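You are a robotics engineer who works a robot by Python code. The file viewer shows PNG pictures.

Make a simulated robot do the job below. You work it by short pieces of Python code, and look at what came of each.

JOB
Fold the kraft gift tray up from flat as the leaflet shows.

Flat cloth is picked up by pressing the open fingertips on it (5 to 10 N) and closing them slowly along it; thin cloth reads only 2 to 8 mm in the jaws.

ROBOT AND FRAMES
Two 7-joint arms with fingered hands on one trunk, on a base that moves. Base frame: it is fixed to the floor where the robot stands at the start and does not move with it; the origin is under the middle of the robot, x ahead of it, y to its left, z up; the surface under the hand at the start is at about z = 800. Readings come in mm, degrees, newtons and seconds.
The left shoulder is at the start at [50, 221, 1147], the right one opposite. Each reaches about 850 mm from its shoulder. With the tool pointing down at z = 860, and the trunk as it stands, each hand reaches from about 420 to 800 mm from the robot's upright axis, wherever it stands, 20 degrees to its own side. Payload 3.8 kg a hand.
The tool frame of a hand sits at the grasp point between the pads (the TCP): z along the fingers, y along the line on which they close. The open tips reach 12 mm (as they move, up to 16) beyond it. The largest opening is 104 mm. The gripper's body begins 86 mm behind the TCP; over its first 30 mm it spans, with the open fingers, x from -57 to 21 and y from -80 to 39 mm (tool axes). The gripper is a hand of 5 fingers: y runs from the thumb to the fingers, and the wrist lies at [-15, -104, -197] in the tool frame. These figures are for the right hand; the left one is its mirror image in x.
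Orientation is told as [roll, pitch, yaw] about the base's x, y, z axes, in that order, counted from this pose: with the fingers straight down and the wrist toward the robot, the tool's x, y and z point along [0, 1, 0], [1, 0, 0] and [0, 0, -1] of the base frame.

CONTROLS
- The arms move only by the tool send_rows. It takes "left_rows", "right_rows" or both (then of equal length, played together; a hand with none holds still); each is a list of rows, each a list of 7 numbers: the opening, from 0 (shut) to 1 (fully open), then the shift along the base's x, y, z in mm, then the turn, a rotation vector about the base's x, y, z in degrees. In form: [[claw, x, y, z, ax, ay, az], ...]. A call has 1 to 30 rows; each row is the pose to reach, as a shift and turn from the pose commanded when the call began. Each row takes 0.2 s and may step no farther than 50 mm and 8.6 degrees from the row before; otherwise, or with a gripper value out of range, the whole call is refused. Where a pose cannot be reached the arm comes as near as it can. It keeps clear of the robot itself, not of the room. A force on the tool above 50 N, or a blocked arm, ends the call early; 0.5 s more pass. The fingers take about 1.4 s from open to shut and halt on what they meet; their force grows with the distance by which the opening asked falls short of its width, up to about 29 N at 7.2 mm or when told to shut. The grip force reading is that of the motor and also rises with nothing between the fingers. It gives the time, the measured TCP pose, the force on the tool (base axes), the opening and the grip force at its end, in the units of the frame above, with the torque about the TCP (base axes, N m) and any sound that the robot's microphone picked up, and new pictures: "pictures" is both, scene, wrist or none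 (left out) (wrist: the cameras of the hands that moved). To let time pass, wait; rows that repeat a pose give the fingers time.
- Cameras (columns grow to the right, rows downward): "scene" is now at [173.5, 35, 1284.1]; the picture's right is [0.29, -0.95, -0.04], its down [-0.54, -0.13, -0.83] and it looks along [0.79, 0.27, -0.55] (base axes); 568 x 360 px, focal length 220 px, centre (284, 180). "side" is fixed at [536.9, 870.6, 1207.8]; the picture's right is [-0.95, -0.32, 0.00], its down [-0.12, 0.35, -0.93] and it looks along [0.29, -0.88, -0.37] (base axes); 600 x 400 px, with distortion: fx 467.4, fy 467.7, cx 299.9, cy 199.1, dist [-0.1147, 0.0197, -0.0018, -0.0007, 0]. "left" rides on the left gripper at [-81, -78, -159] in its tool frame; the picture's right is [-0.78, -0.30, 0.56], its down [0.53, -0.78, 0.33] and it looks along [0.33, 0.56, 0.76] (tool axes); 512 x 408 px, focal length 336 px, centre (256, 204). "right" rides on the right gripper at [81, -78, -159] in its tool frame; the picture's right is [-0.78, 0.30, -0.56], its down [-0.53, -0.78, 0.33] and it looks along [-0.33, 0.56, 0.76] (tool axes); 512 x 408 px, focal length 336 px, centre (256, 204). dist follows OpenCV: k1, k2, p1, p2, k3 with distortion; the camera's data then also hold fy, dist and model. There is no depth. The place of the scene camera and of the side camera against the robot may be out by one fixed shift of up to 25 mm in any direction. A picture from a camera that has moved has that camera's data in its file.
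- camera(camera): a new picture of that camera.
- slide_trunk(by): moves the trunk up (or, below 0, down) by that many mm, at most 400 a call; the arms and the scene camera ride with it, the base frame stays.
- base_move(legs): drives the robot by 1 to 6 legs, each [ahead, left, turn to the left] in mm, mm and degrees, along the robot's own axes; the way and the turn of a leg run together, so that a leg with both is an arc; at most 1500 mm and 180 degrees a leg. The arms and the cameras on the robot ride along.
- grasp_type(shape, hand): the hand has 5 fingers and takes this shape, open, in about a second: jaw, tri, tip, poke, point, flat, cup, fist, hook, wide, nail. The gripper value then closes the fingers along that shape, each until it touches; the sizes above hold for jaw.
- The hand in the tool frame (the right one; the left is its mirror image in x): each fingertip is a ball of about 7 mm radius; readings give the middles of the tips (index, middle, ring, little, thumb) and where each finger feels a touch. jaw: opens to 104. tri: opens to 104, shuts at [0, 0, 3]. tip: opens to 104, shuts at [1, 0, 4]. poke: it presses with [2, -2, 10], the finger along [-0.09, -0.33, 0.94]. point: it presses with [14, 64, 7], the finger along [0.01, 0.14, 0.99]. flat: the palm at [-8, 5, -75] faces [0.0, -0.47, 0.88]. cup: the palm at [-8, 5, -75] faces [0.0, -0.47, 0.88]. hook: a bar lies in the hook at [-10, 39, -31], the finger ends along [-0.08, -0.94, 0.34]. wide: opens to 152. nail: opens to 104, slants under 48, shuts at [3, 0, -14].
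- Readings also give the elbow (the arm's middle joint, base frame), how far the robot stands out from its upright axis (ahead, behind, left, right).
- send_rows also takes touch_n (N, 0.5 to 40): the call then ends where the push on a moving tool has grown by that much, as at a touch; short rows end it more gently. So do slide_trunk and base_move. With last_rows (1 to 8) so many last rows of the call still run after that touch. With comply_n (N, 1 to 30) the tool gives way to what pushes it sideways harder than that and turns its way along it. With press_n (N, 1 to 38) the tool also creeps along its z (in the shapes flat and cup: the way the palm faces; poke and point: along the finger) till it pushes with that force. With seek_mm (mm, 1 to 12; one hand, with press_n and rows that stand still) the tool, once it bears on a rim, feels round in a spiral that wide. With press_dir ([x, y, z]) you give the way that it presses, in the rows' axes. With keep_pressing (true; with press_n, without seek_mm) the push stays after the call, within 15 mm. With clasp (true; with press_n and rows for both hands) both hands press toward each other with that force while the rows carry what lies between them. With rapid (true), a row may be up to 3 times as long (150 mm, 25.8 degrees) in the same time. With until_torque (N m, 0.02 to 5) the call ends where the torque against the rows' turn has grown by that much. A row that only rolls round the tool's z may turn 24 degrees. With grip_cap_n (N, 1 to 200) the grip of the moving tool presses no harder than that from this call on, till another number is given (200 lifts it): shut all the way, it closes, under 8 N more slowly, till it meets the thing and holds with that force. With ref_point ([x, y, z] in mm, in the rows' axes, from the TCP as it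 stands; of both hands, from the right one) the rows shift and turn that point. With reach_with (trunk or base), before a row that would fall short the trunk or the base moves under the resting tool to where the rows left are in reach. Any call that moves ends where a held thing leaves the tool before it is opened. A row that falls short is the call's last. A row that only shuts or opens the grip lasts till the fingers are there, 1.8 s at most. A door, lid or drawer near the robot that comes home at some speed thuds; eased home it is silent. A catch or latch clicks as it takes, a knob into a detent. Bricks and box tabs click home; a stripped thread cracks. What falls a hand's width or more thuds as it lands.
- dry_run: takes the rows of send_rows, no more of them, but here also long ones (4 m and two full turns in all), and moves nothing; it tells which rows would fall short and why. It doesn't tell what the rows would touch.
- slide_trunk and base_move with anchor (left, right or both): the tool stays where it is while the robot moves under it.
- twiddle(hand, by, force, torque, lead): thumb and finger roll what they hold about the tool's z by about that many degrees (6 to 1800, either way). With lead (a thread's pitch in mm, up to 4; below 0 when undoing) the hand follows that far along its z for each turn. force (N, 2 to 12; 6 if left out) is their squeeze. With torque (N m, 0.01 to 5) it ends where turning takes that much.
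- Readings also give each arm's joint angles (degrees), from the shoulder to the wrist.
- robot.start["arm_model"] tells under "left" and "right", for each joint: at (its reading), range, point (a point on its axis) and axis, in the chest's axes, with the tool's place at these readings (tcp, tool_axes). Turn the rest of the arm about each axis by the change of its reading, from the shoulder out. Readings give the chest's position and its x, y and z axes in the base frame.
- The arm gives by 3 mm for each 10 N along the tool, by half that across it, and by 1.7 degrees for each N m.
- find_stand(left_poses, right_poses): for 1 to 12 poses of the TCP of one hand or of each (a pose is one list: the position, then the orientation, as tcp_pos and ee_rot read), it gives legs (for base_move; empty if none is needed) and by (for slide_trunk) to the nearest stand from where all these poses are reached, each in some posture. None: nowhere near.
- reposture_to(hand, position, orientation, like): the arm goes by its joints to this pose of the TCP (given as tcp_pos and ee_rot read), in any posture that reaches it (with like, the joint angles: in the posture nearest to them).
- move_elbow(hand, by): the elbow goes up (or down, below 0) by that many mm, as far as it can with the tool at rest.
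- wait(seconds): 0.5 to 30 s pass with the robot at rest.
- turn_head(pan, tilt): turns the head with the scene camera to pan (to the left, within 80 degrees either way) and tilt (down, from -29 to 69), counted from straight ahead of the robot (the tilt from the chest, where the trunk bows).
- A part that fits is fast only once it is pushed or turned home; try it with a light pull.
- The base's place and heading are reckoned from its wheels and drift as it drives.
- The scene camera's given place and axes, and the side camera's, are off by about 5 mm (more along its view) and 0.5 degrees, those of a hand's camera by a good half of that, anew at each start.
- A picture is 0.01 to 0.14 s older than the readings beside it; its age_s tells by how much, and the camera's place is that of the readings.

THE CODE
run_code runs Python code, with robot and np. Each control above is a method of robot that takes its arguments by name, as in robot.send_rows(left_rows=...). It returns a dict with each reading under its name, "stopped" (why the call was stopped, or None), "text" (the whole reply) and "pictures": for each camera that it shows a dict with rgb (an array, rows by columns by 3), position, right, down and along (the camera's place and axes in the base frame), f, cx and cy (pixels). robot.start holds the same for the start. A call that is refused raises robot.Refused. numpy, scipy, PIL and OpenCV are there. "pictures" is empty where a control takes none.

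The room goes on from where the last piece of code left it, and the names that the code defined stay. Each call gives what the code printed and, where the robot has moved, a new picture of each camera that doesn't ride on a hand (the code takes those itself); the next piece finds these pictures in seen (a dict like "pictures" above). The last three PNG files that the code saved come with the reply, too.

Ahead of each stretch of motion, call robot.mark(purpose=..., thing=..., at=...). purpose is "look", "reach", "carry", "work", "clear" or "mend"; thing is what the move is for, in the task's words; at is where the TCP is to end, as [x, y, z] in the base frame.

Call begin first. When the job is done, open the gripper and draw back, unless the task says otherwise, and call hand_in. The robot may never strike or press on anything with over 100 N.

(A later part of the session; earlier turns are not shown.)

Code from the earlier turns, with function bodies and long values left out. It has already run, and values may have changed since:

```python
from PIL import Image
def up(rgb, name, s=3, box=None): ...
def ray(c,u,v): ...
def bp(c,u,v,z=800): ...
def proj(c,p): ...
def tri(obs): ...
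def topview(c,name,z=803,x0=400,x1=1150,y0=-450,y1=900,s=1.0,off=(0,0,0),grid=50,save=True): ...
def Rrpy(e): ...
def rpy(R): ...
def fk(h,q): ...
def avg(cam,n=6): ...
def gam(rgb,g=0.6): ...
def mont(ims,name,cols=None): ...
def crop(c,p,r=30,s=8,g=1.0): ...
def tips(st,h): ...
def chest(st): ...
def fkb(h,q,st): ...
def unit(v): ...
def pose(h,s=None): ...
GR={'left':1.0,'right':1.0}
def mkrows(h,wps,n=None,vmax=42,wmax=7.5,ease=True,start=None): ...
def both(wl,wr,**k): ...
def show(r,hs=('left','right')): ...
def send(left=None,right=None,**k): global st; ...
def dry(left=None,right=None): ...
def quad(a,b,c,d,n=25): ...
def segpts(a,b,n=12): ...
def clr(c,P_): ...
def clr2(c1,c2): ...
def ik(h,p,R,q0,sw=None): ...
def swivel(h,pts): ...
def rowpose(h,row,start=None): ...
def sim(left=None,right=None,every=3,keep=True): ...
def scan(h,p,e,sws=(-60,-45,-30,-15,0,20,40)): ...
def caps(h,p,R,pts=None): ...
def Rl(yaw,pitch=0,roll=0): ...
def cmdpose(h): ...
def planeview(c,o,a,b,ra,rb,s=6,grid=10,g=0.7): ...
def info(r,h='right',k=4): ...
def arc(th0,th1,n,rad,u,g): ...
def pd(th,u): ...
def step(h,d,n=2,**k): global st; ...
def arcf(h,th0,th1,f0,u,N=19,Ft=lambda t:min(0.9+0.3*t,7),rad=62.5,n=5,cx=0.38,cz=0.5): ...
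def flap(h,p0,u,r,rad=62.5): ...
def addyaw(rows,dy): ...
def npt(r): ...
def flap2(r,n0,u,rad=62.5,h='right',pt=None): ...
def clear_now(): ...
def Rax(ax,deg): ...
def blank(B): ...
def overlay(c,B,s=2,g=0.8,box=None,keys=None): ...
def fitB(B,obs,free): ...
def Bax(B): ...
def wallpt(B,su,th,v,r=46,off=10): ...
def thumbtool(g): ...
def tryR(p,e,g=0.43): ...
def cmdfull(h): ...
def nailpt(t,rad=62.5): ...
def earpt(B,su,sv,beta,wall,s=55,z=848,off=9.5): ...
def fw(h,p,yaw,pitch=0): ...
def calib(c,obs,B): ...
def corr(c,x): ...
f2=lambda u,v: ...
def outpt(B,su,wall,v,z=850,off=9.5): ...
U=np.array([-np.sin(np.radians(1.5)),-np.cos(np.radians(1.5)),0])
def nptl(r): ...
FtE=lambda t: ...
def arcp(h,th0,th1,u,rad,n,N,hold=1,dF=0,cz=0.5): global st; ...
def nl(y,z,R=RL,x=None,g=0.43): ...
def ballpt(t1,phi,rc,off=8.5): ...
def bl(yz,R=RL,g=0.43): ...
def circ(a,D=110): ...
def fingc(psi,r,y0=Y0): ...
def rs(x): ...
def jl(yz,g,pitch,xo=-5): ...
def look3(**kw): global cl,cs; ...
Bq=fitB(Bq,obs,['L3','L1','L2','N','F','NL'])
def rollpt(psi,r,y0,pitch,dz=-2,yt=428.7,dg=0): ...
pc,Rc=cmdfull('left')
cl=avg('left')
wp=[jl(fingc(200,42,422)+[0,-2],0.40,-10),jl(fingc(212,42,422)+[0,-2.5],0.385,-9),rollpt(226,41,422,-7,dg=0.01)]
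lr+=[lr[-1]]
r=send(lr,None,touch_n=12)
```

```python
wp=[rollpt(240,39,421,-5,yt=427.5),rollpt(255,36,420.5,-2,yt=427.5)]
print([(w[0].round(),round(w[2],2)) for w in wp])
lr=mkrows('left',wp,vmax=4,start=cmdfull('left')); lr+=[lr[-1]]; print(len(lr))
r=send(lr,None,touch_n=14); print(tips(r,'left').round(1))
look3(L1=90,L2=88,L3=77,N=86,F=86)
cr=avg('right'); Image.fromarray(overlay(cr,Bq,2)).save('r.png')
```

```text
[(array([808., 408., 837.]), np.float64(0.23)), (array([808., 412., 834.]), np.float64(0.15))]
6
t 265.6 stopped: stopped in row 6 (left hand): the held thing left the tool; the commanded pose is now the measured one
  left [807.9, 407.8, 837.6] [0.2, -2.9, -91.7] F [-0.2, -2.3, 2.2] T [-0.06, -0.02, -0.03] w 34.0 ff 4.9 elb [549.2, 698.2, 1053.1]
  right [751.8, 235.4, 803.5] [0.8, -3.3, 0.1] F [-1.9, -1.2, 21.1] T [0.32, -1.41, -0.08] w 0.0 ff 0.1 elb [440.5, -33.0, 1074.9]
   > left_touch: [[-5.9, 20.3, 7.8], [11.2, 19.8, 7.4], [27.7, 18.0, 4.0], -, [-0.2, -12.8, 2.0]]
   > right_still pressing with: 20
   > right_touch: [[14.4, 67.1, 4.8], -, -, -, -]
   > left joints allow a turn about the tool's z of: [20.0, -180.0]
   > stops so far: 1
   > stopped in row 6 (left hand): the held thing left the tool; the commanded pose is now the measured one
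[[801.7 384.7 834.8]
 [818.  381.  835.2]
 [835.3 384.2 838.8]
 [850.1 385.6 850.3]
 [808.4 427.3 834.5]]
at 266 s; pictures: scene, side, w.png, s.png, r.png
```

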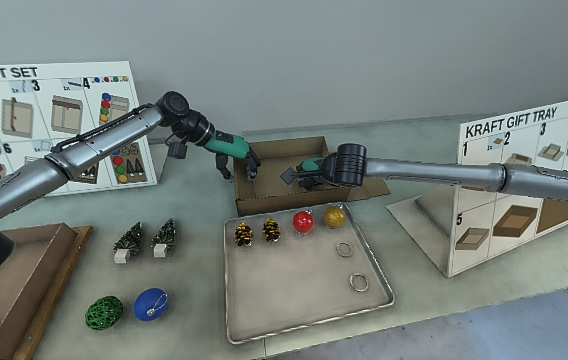

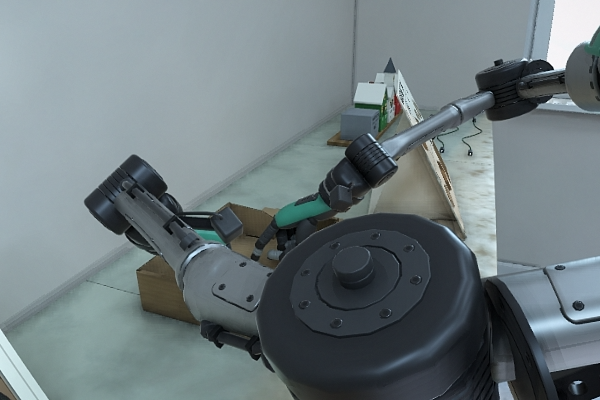

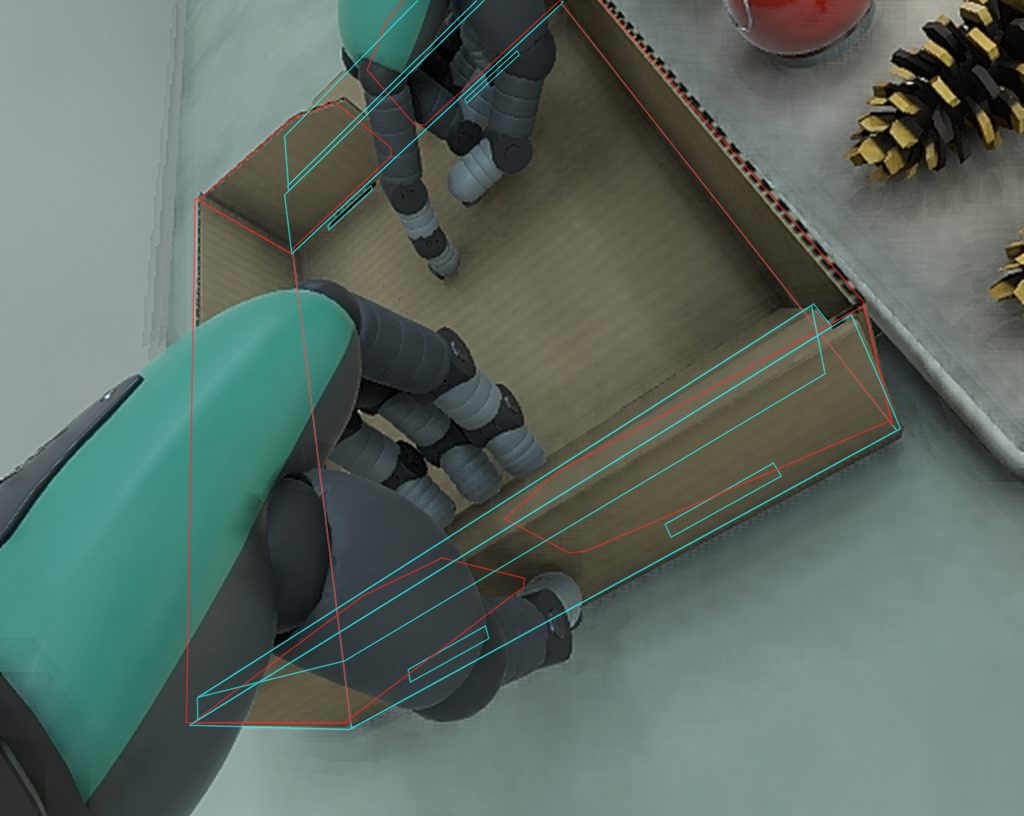

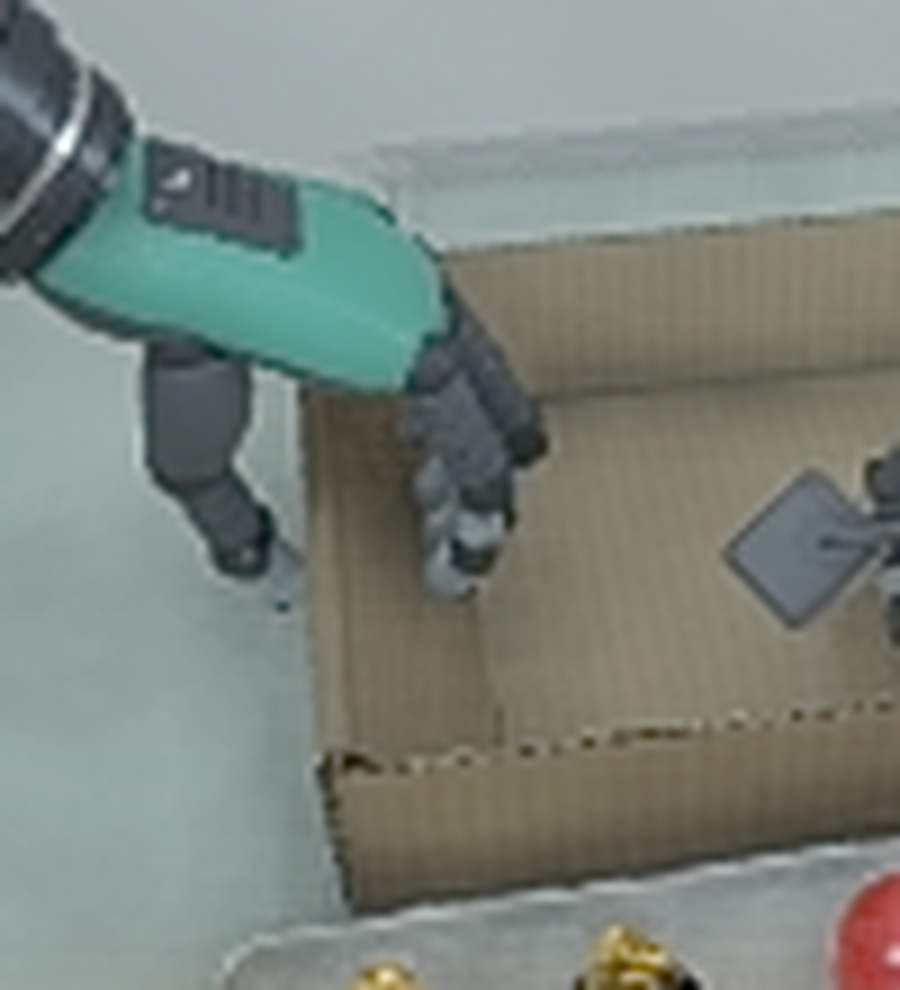

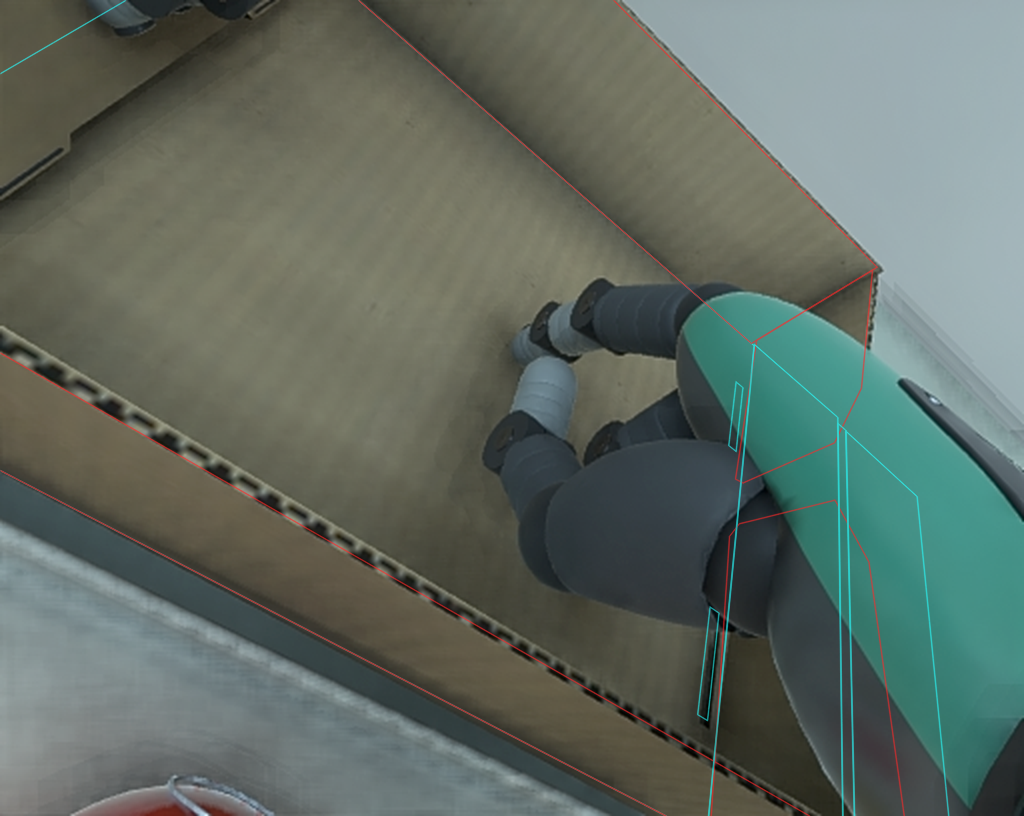

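```python
robot.mark(purpose='work',thing='press the left inner wall of the gift tray out against the ears',at=[808,414,834])
GR['left']=0.3
rows=[[g,0,dy,dz,*(np.array([1,0,0])*a)] for g,dy,dz,a in [(0.2,1,-0.5,0),(0.14,2.2,-1,0),(0.09,3.5,-1.5,0),(0.05,4.7,-2,0),(0.05,5.7,-2.5,0),(0.05,6.2,-2.5,0),(0.05,6.2,-2.5,0)]]
r=send(rows,None); print(tips(r,'left').round(1),r['left_fingertips'])
look3(L1=90,L2=88,L3=87,N=86,F=86)
cr=avg('right'); Image.fromarray(overlay(cr,Bq,2)).save('r.png')
```

```text
t 267.3 stopped: stopped in row 7 (left hand): the held thing left the tool; the commanded pose is now the measured one
  left [807.5, 413.0, 834.9] [0.2, -2.8, -91.7] F [0.2, -3.8, 0.6] T [-0.02, -0.02, -0.01] w 29.5 ff 4.9 elb [550.4, 698.8, 1055.1]
  right [751.9, 235.1, 803.4] [0.8, -3.3, 0.1] F [-2.2, -1.1, 22.0] T [0.3, -1.43, -0.02] w 0.0 ff 0.0 elb [441.9, -32.0, 1075.6]
   > left_touch: [[-5.6, 18.7, 6.5], [11.6, 19.2, 7.4], [26.9, 16.8, 3.0], -, [-0.2, -8.8, 1.2]]
   > right_still pressing with: 20
   > right_touch: [[15.0, 66.4, 4.9], -, -, -, -]
   > left joints allow a turn about the tool's z of: [20.0, -180.0]
   > stops so far: 1
   > stopped in row 7 (left hand): the held thing left the tool; the commanded pose is now the measured one
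[[801.3 389.9 832. ]
 [817.2 388.7 832.4]
 [833.9 388.9 835.6]
 [849.4 391.5 848.1]
 [808.5 429.4 832.2]] [[-5.5, 23.1, 4.0], [10.4, 23.9, 3.7], [27.1, 23.3, 0.5], [42.6, 20.9, -12.0], [0.5, -16.5, 1.9]]
at 267 s; pictures: scene, side, w.png, s.png, r.png
```

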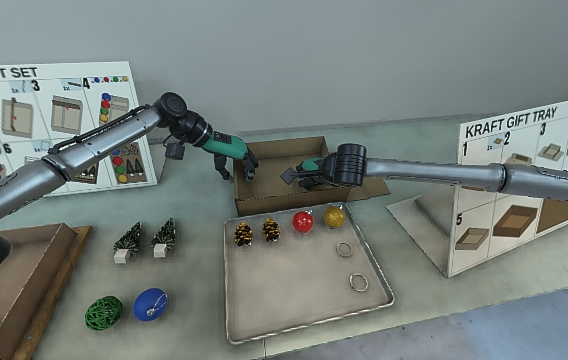

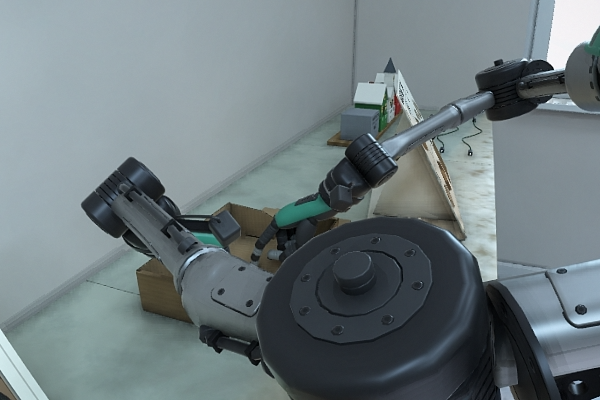

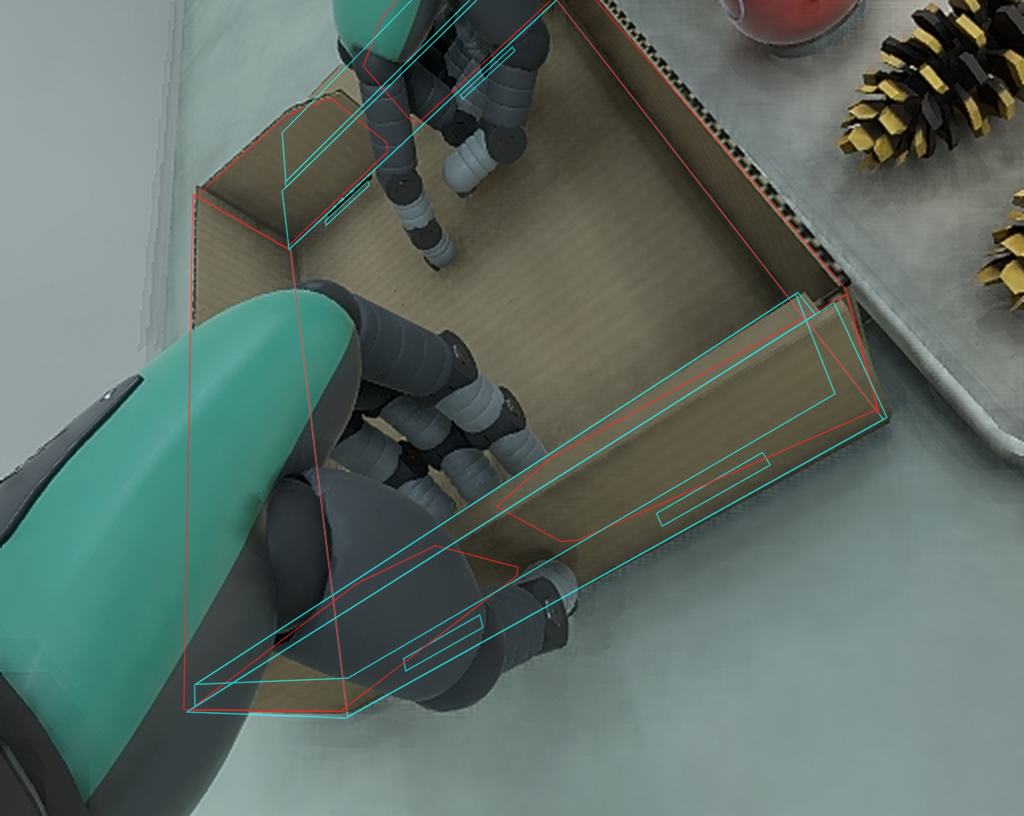

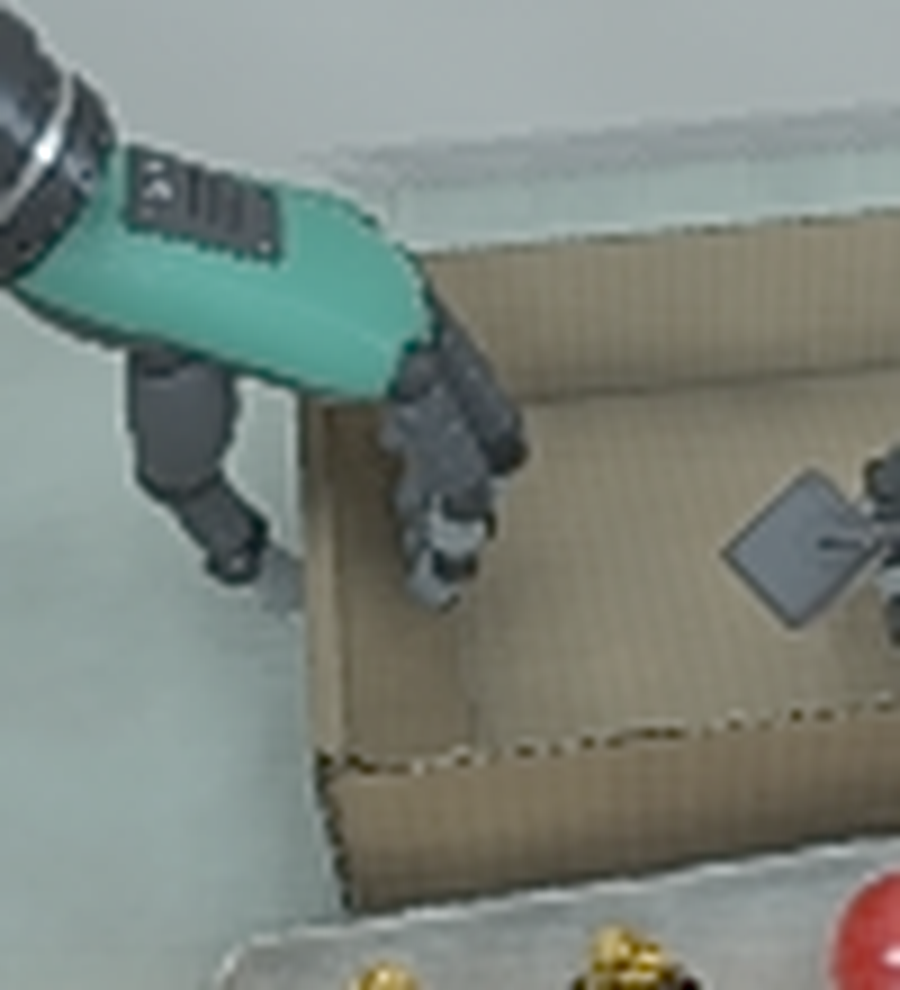

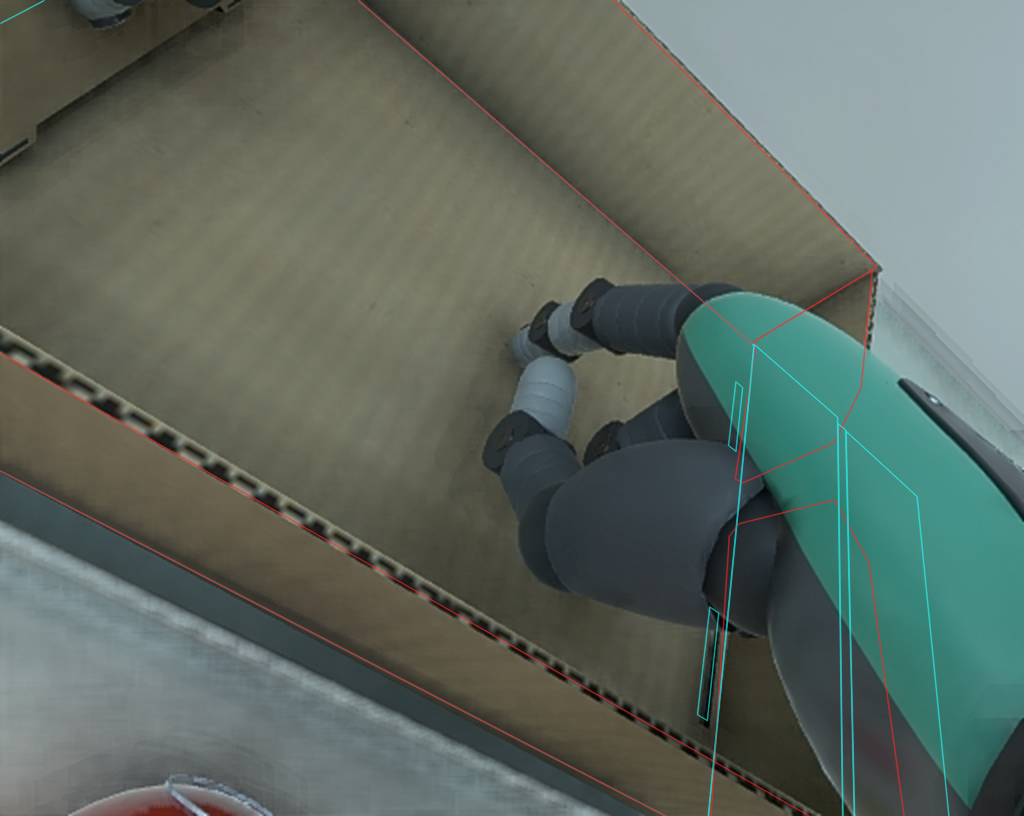

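```python
rows=[[0.05,0,0,0,0,0,0],[0.0,0,0.5,0,0,0,0],[0.0,0,0.8,0,0,0,0],[0.0,0,1.0,0,0,0,0]]
r=send(rows,None,grip_cap_n=22); print(tips(r,'left').round(1),r['left_fingertips'])
look3(L1=90,L2=88,L3=87,N=86,F=86)
cr=avg('right'); Image.fromarray(overlay(cr,Bq,2)).save('r.png')
```

```text
t 268.3 stopped: None
  left [806.9, 412.4, 835.0] [0.2, -2.8, -91.7] F [0.7, -3.9, 0.3] T [-0.05, -0.02, 0.02] w 28.0 ff 4.9 elb [547.8, 697.8, 1053.7]
  right [751.9, 235.1, 803.4] [0.8, -3.3, 0.1] F [-2.5, -0.9, 20.1] T [0.32, -1.46, -0.06] w 0.0 ff 0.0 elb [441.9, -32.0, 1075.6]
   > left_touch: [[-5.3, 18.2, 6.1], [11.1, 18.6, 7.4], -, -, [0.7, -8.5, 1.1]]
   > right_still pressing with: 20
   > right_touch: [[14.7, 66.9, 5.0], -, -, -, -]
   > left joints allow a turn about the tool's z of: [20.0, -180.0]
   > stops so far: 1
[[800.2 389.3 831.9]
 [816.6 388.1 832.5]
 [833.3 388.3 835.7]
 [847.7 391.3 848.1]
 [807.9 428.8 832.3]] [[-6.0, 23.1, 4.2], [10.4, 23.9, 3.7], [27.1, 23.3, 0.5], [41.5, 20.5, -12.0], [0.5, -16.5, 1.9]]
at 268 s; pictures: scene, side, w.png, s.png, r.png
```

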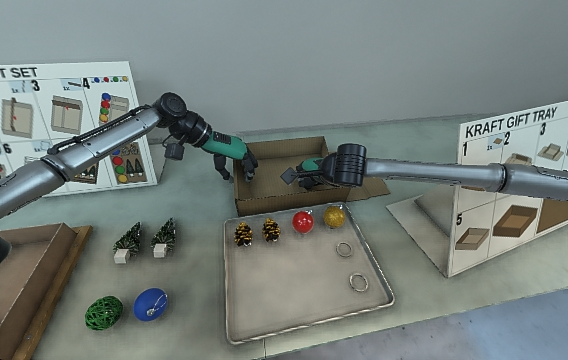

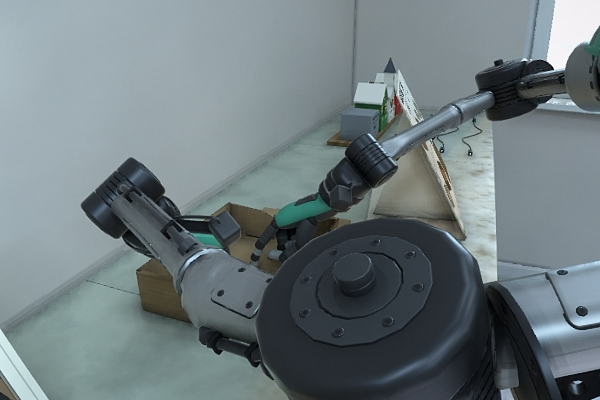

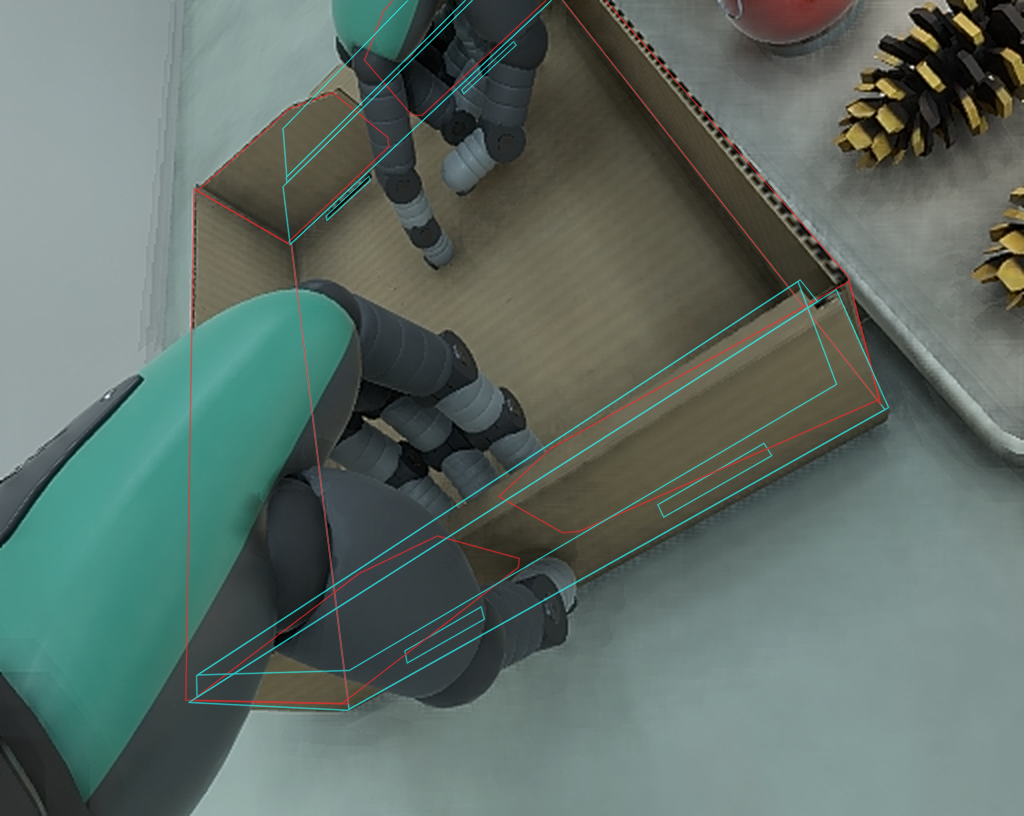

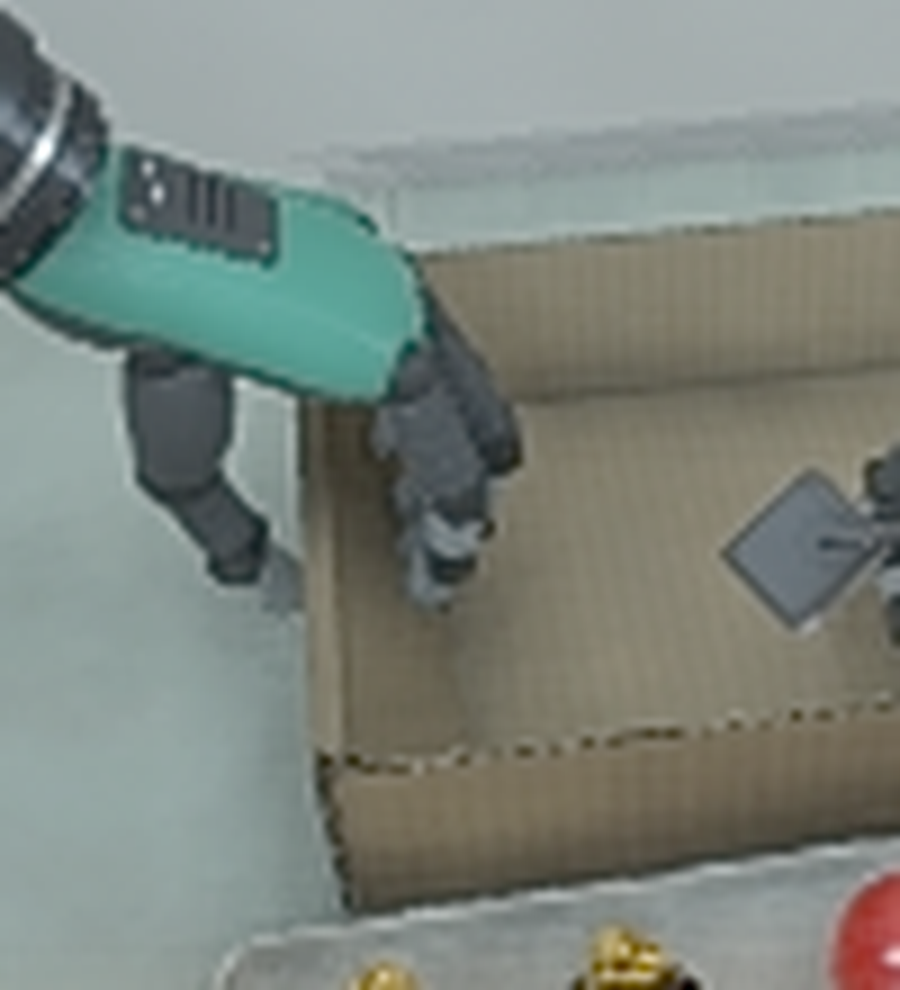

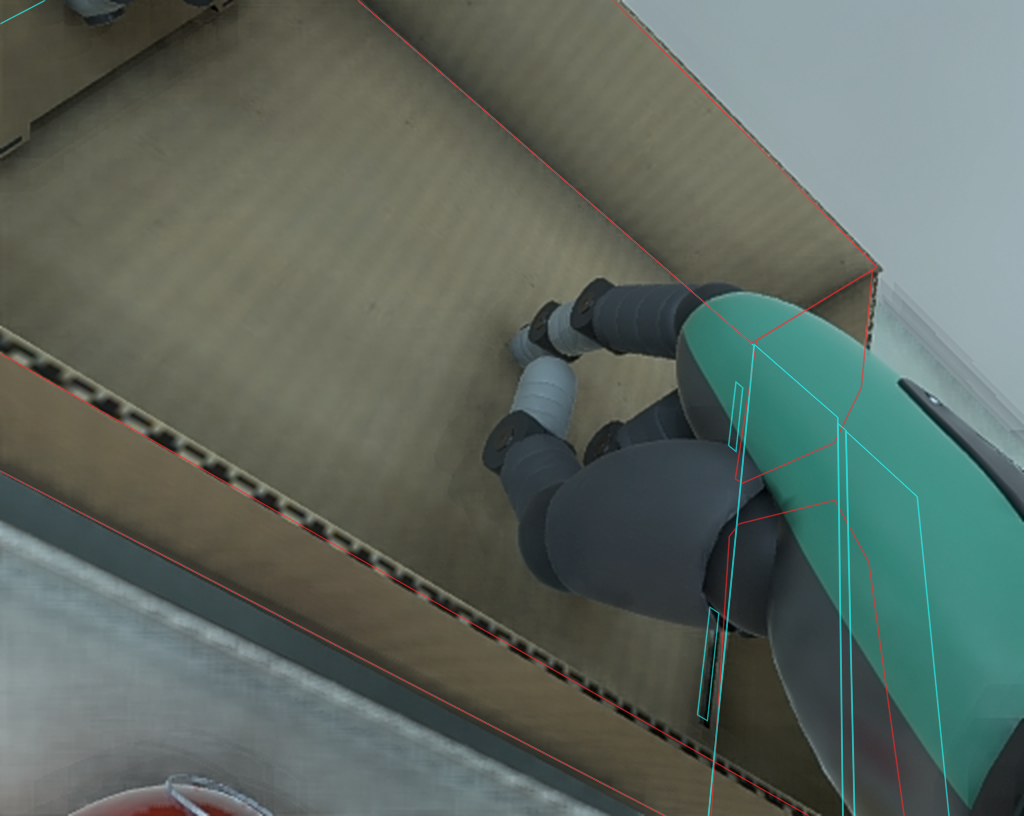

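```python
rows=[[0.0,*(-U*a+[0,0,b]).round(2),0,0,0] for a,b in [(1.5,-2),(3.5,-4.5),(6,-6.5),(8.5,-8),(11,-9),(11,-9)]]
r=send(rows,None,touch_n=10); print(tips(r,'left').round(1),r['left_fingertips'])
look3(L1=90,L2=88,L3=87,N=86,F=86)
cr=avg('right'); Image.fromarray(overlay(cr,Bq,2)).save('r.png')
```

```text
t 269.3 stopped: stopped in row 3 (left hand): the held thing left the tool; the commanded pose is now the measured one
  left [807.8, 414.3, 832.7] [0.3, -2.7, -91.7] F [-0.4, -2.8, 1.0] T [-0.02, 0.01, 0.02] w 27.0 ff 9.5 elb [547.9, 698.9, 1048.8]
  right [751.9, 235.2, 803.4] [0.8, -3.3, 0.1] F [-2.5, -1.9, 21.3] T [0.31, -1.43, -0.08] w 0.0 ff 0.0 elb [438.9, -32.1, 1073.2]
   > left_touch: [[-6.0, 15.3, 5.0], [11.3, 16.0, 6.6], -, -, [-0.6, -6.1, 1.2]]
   > right_still pressing with: 20
   > right_touch: [[14.8, 67.0, 5.0], -, -, -, -]
   > left joints allow a turn about the tool's z of: [20.0, -180.0]
   > stops so far: 1
   > stopped in row 3 (left hand): the held thing left the tool; the commanded pose is now the measured one
[[802.1 393.7 830. ]
 [817.3 392.  830.3]
 [833.5 391.4 834. ]
 [849.  395.2 846. ]
 [808.2 426.9 831.1]] [[-5.1, 20.6, 3.6], [10.1, 21.9, 3.5], [26.4, 22.2, -0.1], [41.8, 18.5, -12.2], [0.0, -12.7, 1.0]]
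at 269 s; pictures: scene, side, w.png, s.png, r.png
```

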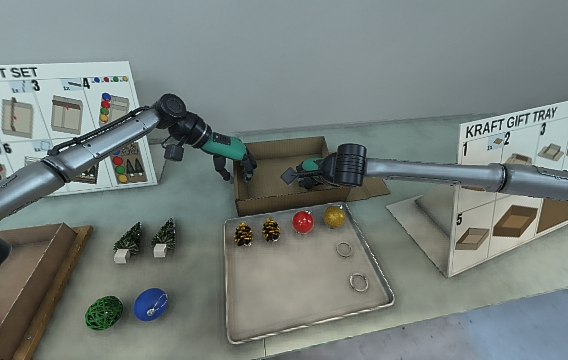

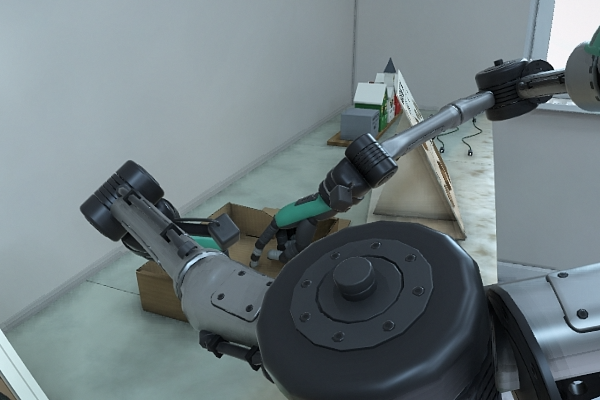

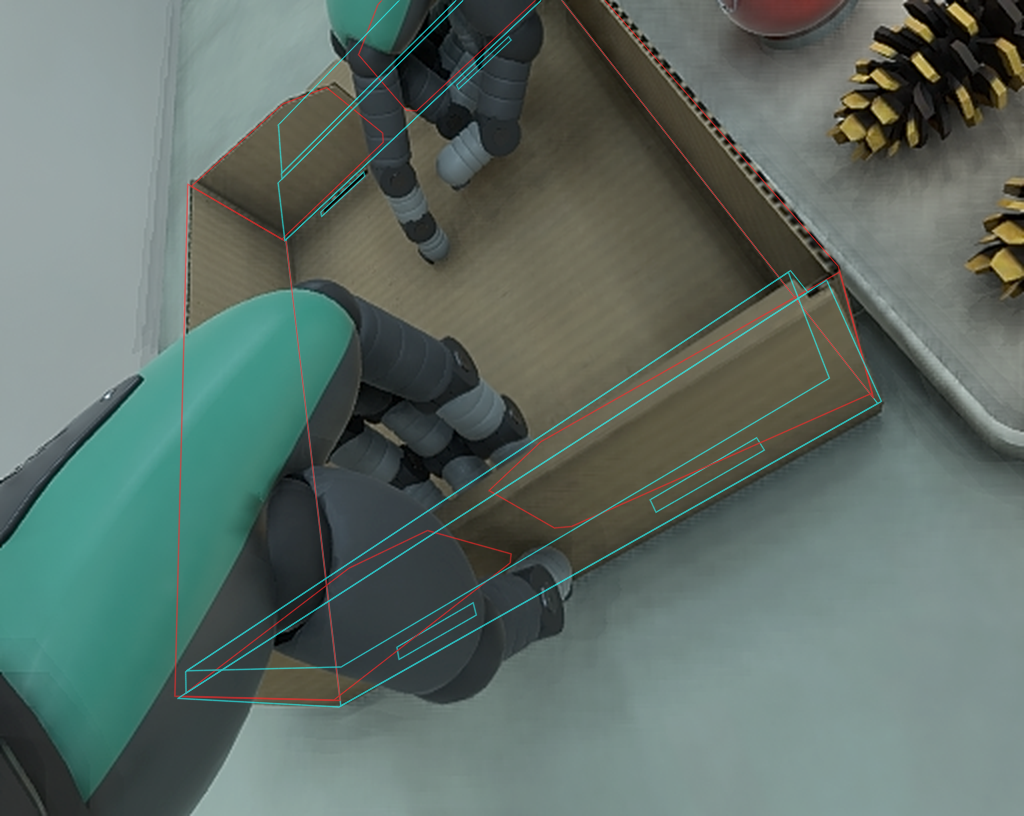

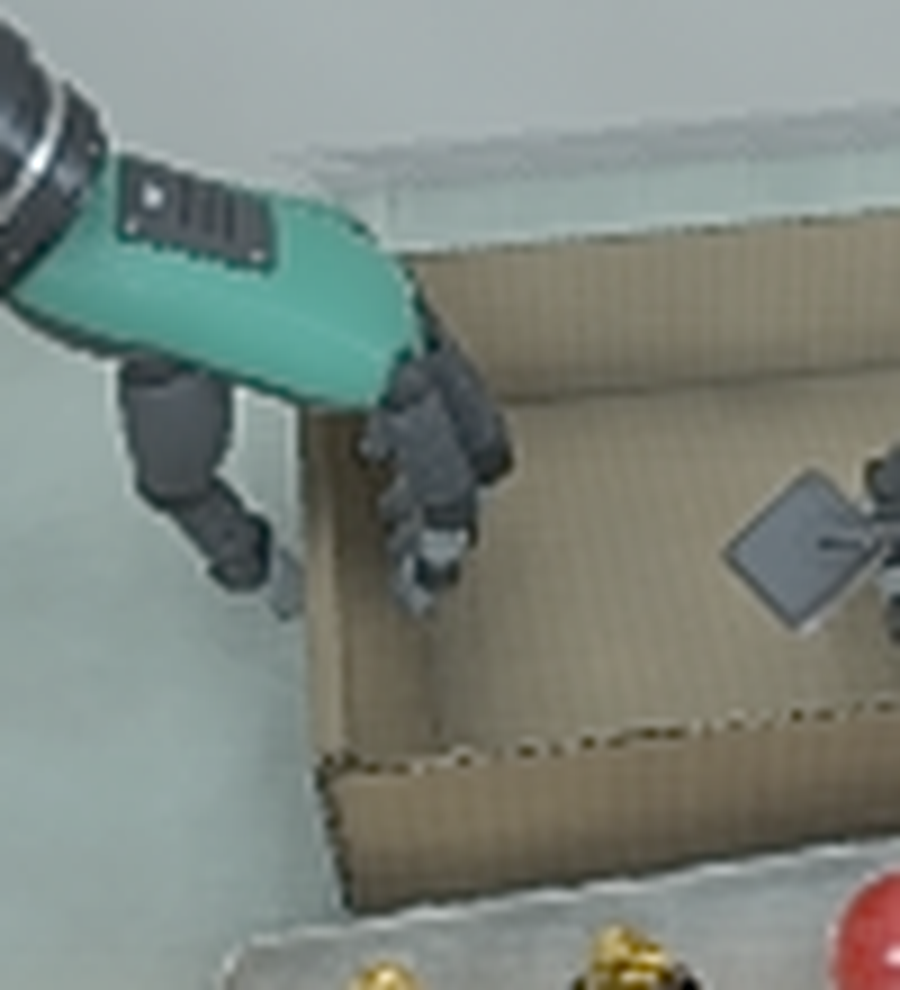

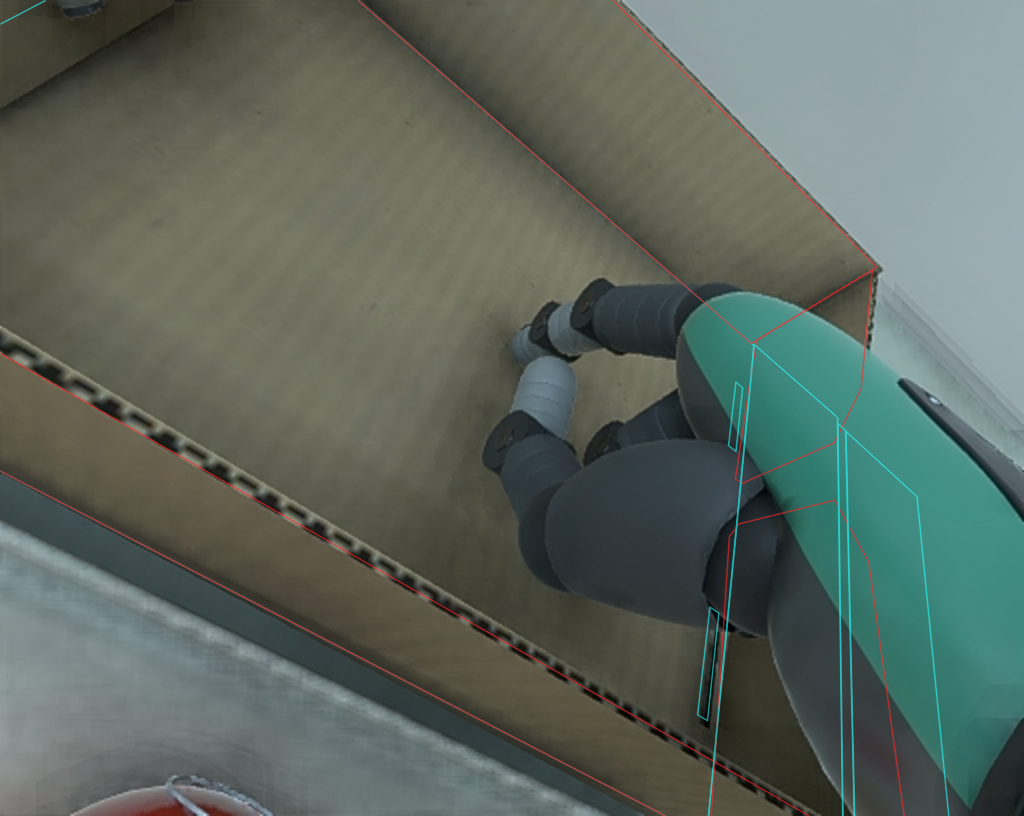

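```python
rows=[[0.0,*(-U*a+[0,0,b]).round(2),0,0,0] for a,b in [(1.5,-1),(3,-2),(4.5,-3),(5.5,-3.5),(5.5,-3.5)]]
r=send(rows,None,touch_n=12); print(tips(r,'left').round(1),r['left_fingertips'])
look3(L1=90,L2=88,L3=87,N=86,F=86)
cr=avg('right'); up(gam(cr['rgb'],0.7),'r.png',5,box=(0,0,200,120))
```

```text
t 271.0 stopped: None
  left [807.3, 416.3, 833.1] [0.2, -3.0, -92.0] F [0.5, -8.1, 5.1] T [-0.13, 0.01, -0.08] w 20.4 ff 22.2 elb [545.1, 701.2, 1050.6]
  right [751.8, 235.3, 803.6] [0.8, -3.2, 0.2] F [-0.8, -0.4, 20.5] T [0.32, -1.38, -0.03] w 0.0 ff 0.0 elb [442.1, -32.6, 1074.9]
   > left_touch: [[-6.0, 16.2, 4.8], [11.2, 15.6, 5.8], [28.0, 14.7, 2.0], [43.2, 10.6, -11.1], [-0.5, -5.3, 1.5]]
   > right_still pressing with: 20
   > right_touch: [[15.3, 66.1, 5.1], -, -, -, -]
   > left joints allow a turn about the tool's z of: [20.0, -180.0]
   > stops so far: 1
[[800.7 396.4 830.5]
 [817.7 394.8 829.7]
 [833.9 395.2 834.6]
 [849.7 399.7 847. ]
 [806.6 426.3 831.4]] [[-5.9, 20.0, 3.6], [11.1, 20.9, 4.5], [27.3, 20.2, -0.3], [43.0, 15.8, -12.9], [-1.1, -10.0, 1.2]]
at 271 s; pictures: scene, side, w.png, s.png, r.png
```

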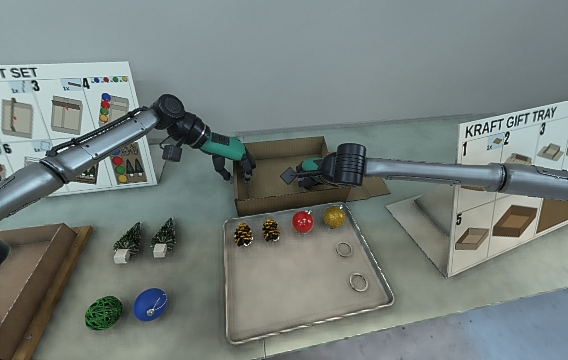

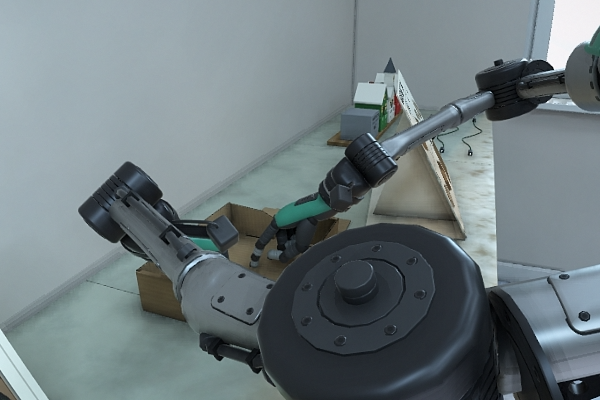

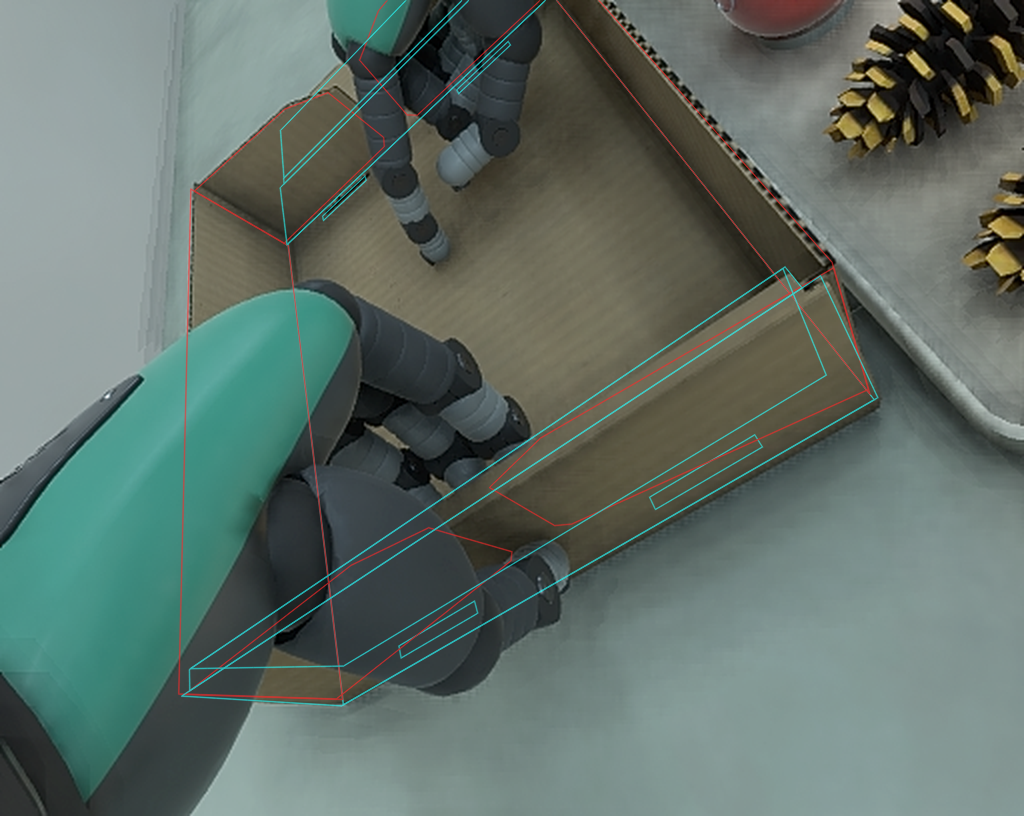

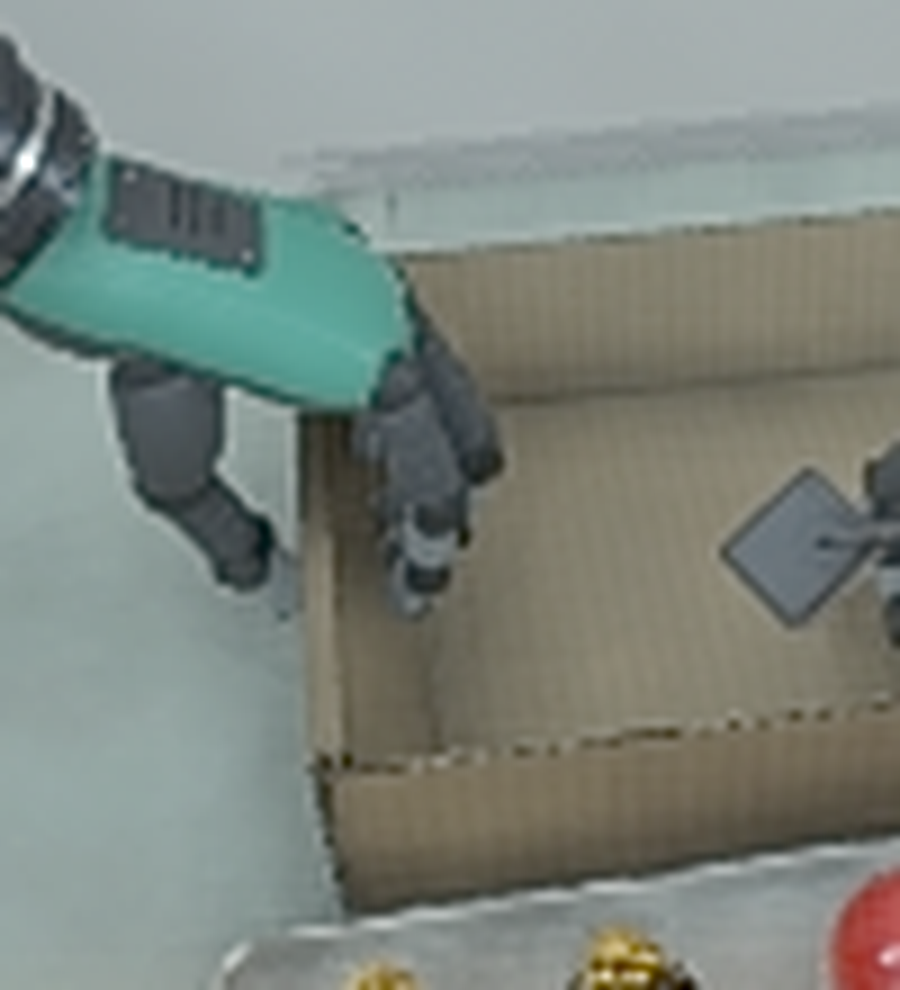

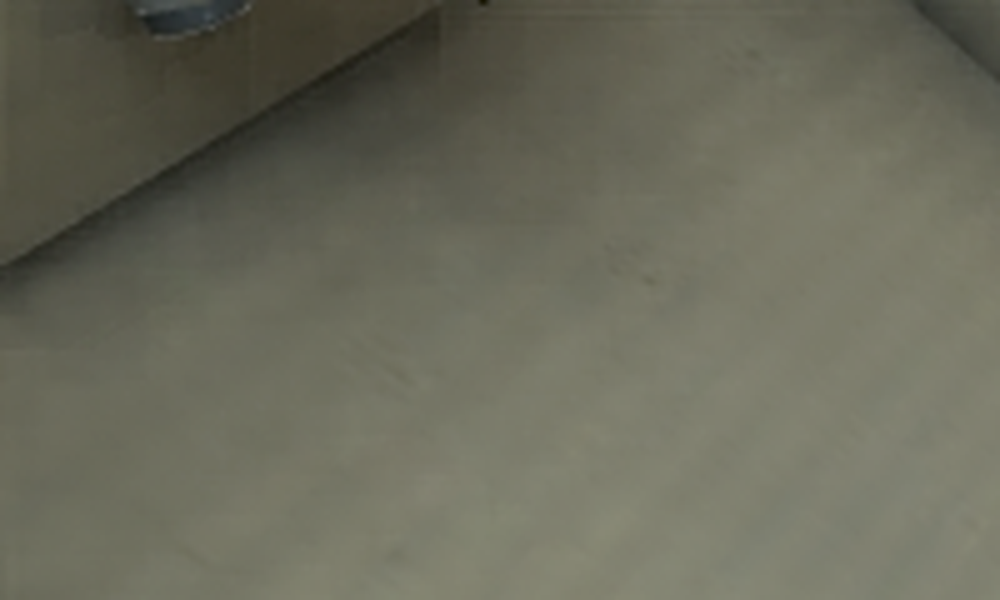

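```python
cr=avg('right',12); cl=avg('left',16); cs=avg('scene',24)
for z in (802.5,804.5,806.5):
    print(z,[bp(cr,u/5,v/5,z).round(1) for u,v in [(5,264),(200,150),(430,8)]])
mont([np.array(Image.fromarray(gam(cl['rgb'],0.6)).crop((375,115,435,175)).resize((780,780),Image.BICUBIC)),np.array(Image.fromarray(gam(cs['rgb'],0.55)).crop((226,150,276,220)).resize((557,780),Image.BICUBIC))],'c.png')
up(gam(cr['rgb'],0.6),'r.png',8,box=(0,0,130,90))
print(cr['position'],cl['position'])
```

```text
802.5 [array([781. , 394.6, 802.5]), array([807.2, 393.4, 802.5]), array([846.9, 392.1, 802.5])]
804.5 [array([779.5, 393.6, 804.5]), array([805.3, 392.3, 804.5]), array([844.6, 391.1, 804.5])]
806.5 [array([778. , 392.6, 806.5]), array([803.5, 391.3, 806.5]), array([842.3, 390.1, 806.5])]
[664.4 313.5 958.6] [728.  505.5 987.9]
at 271 s; pictures: c.png, r.png
```

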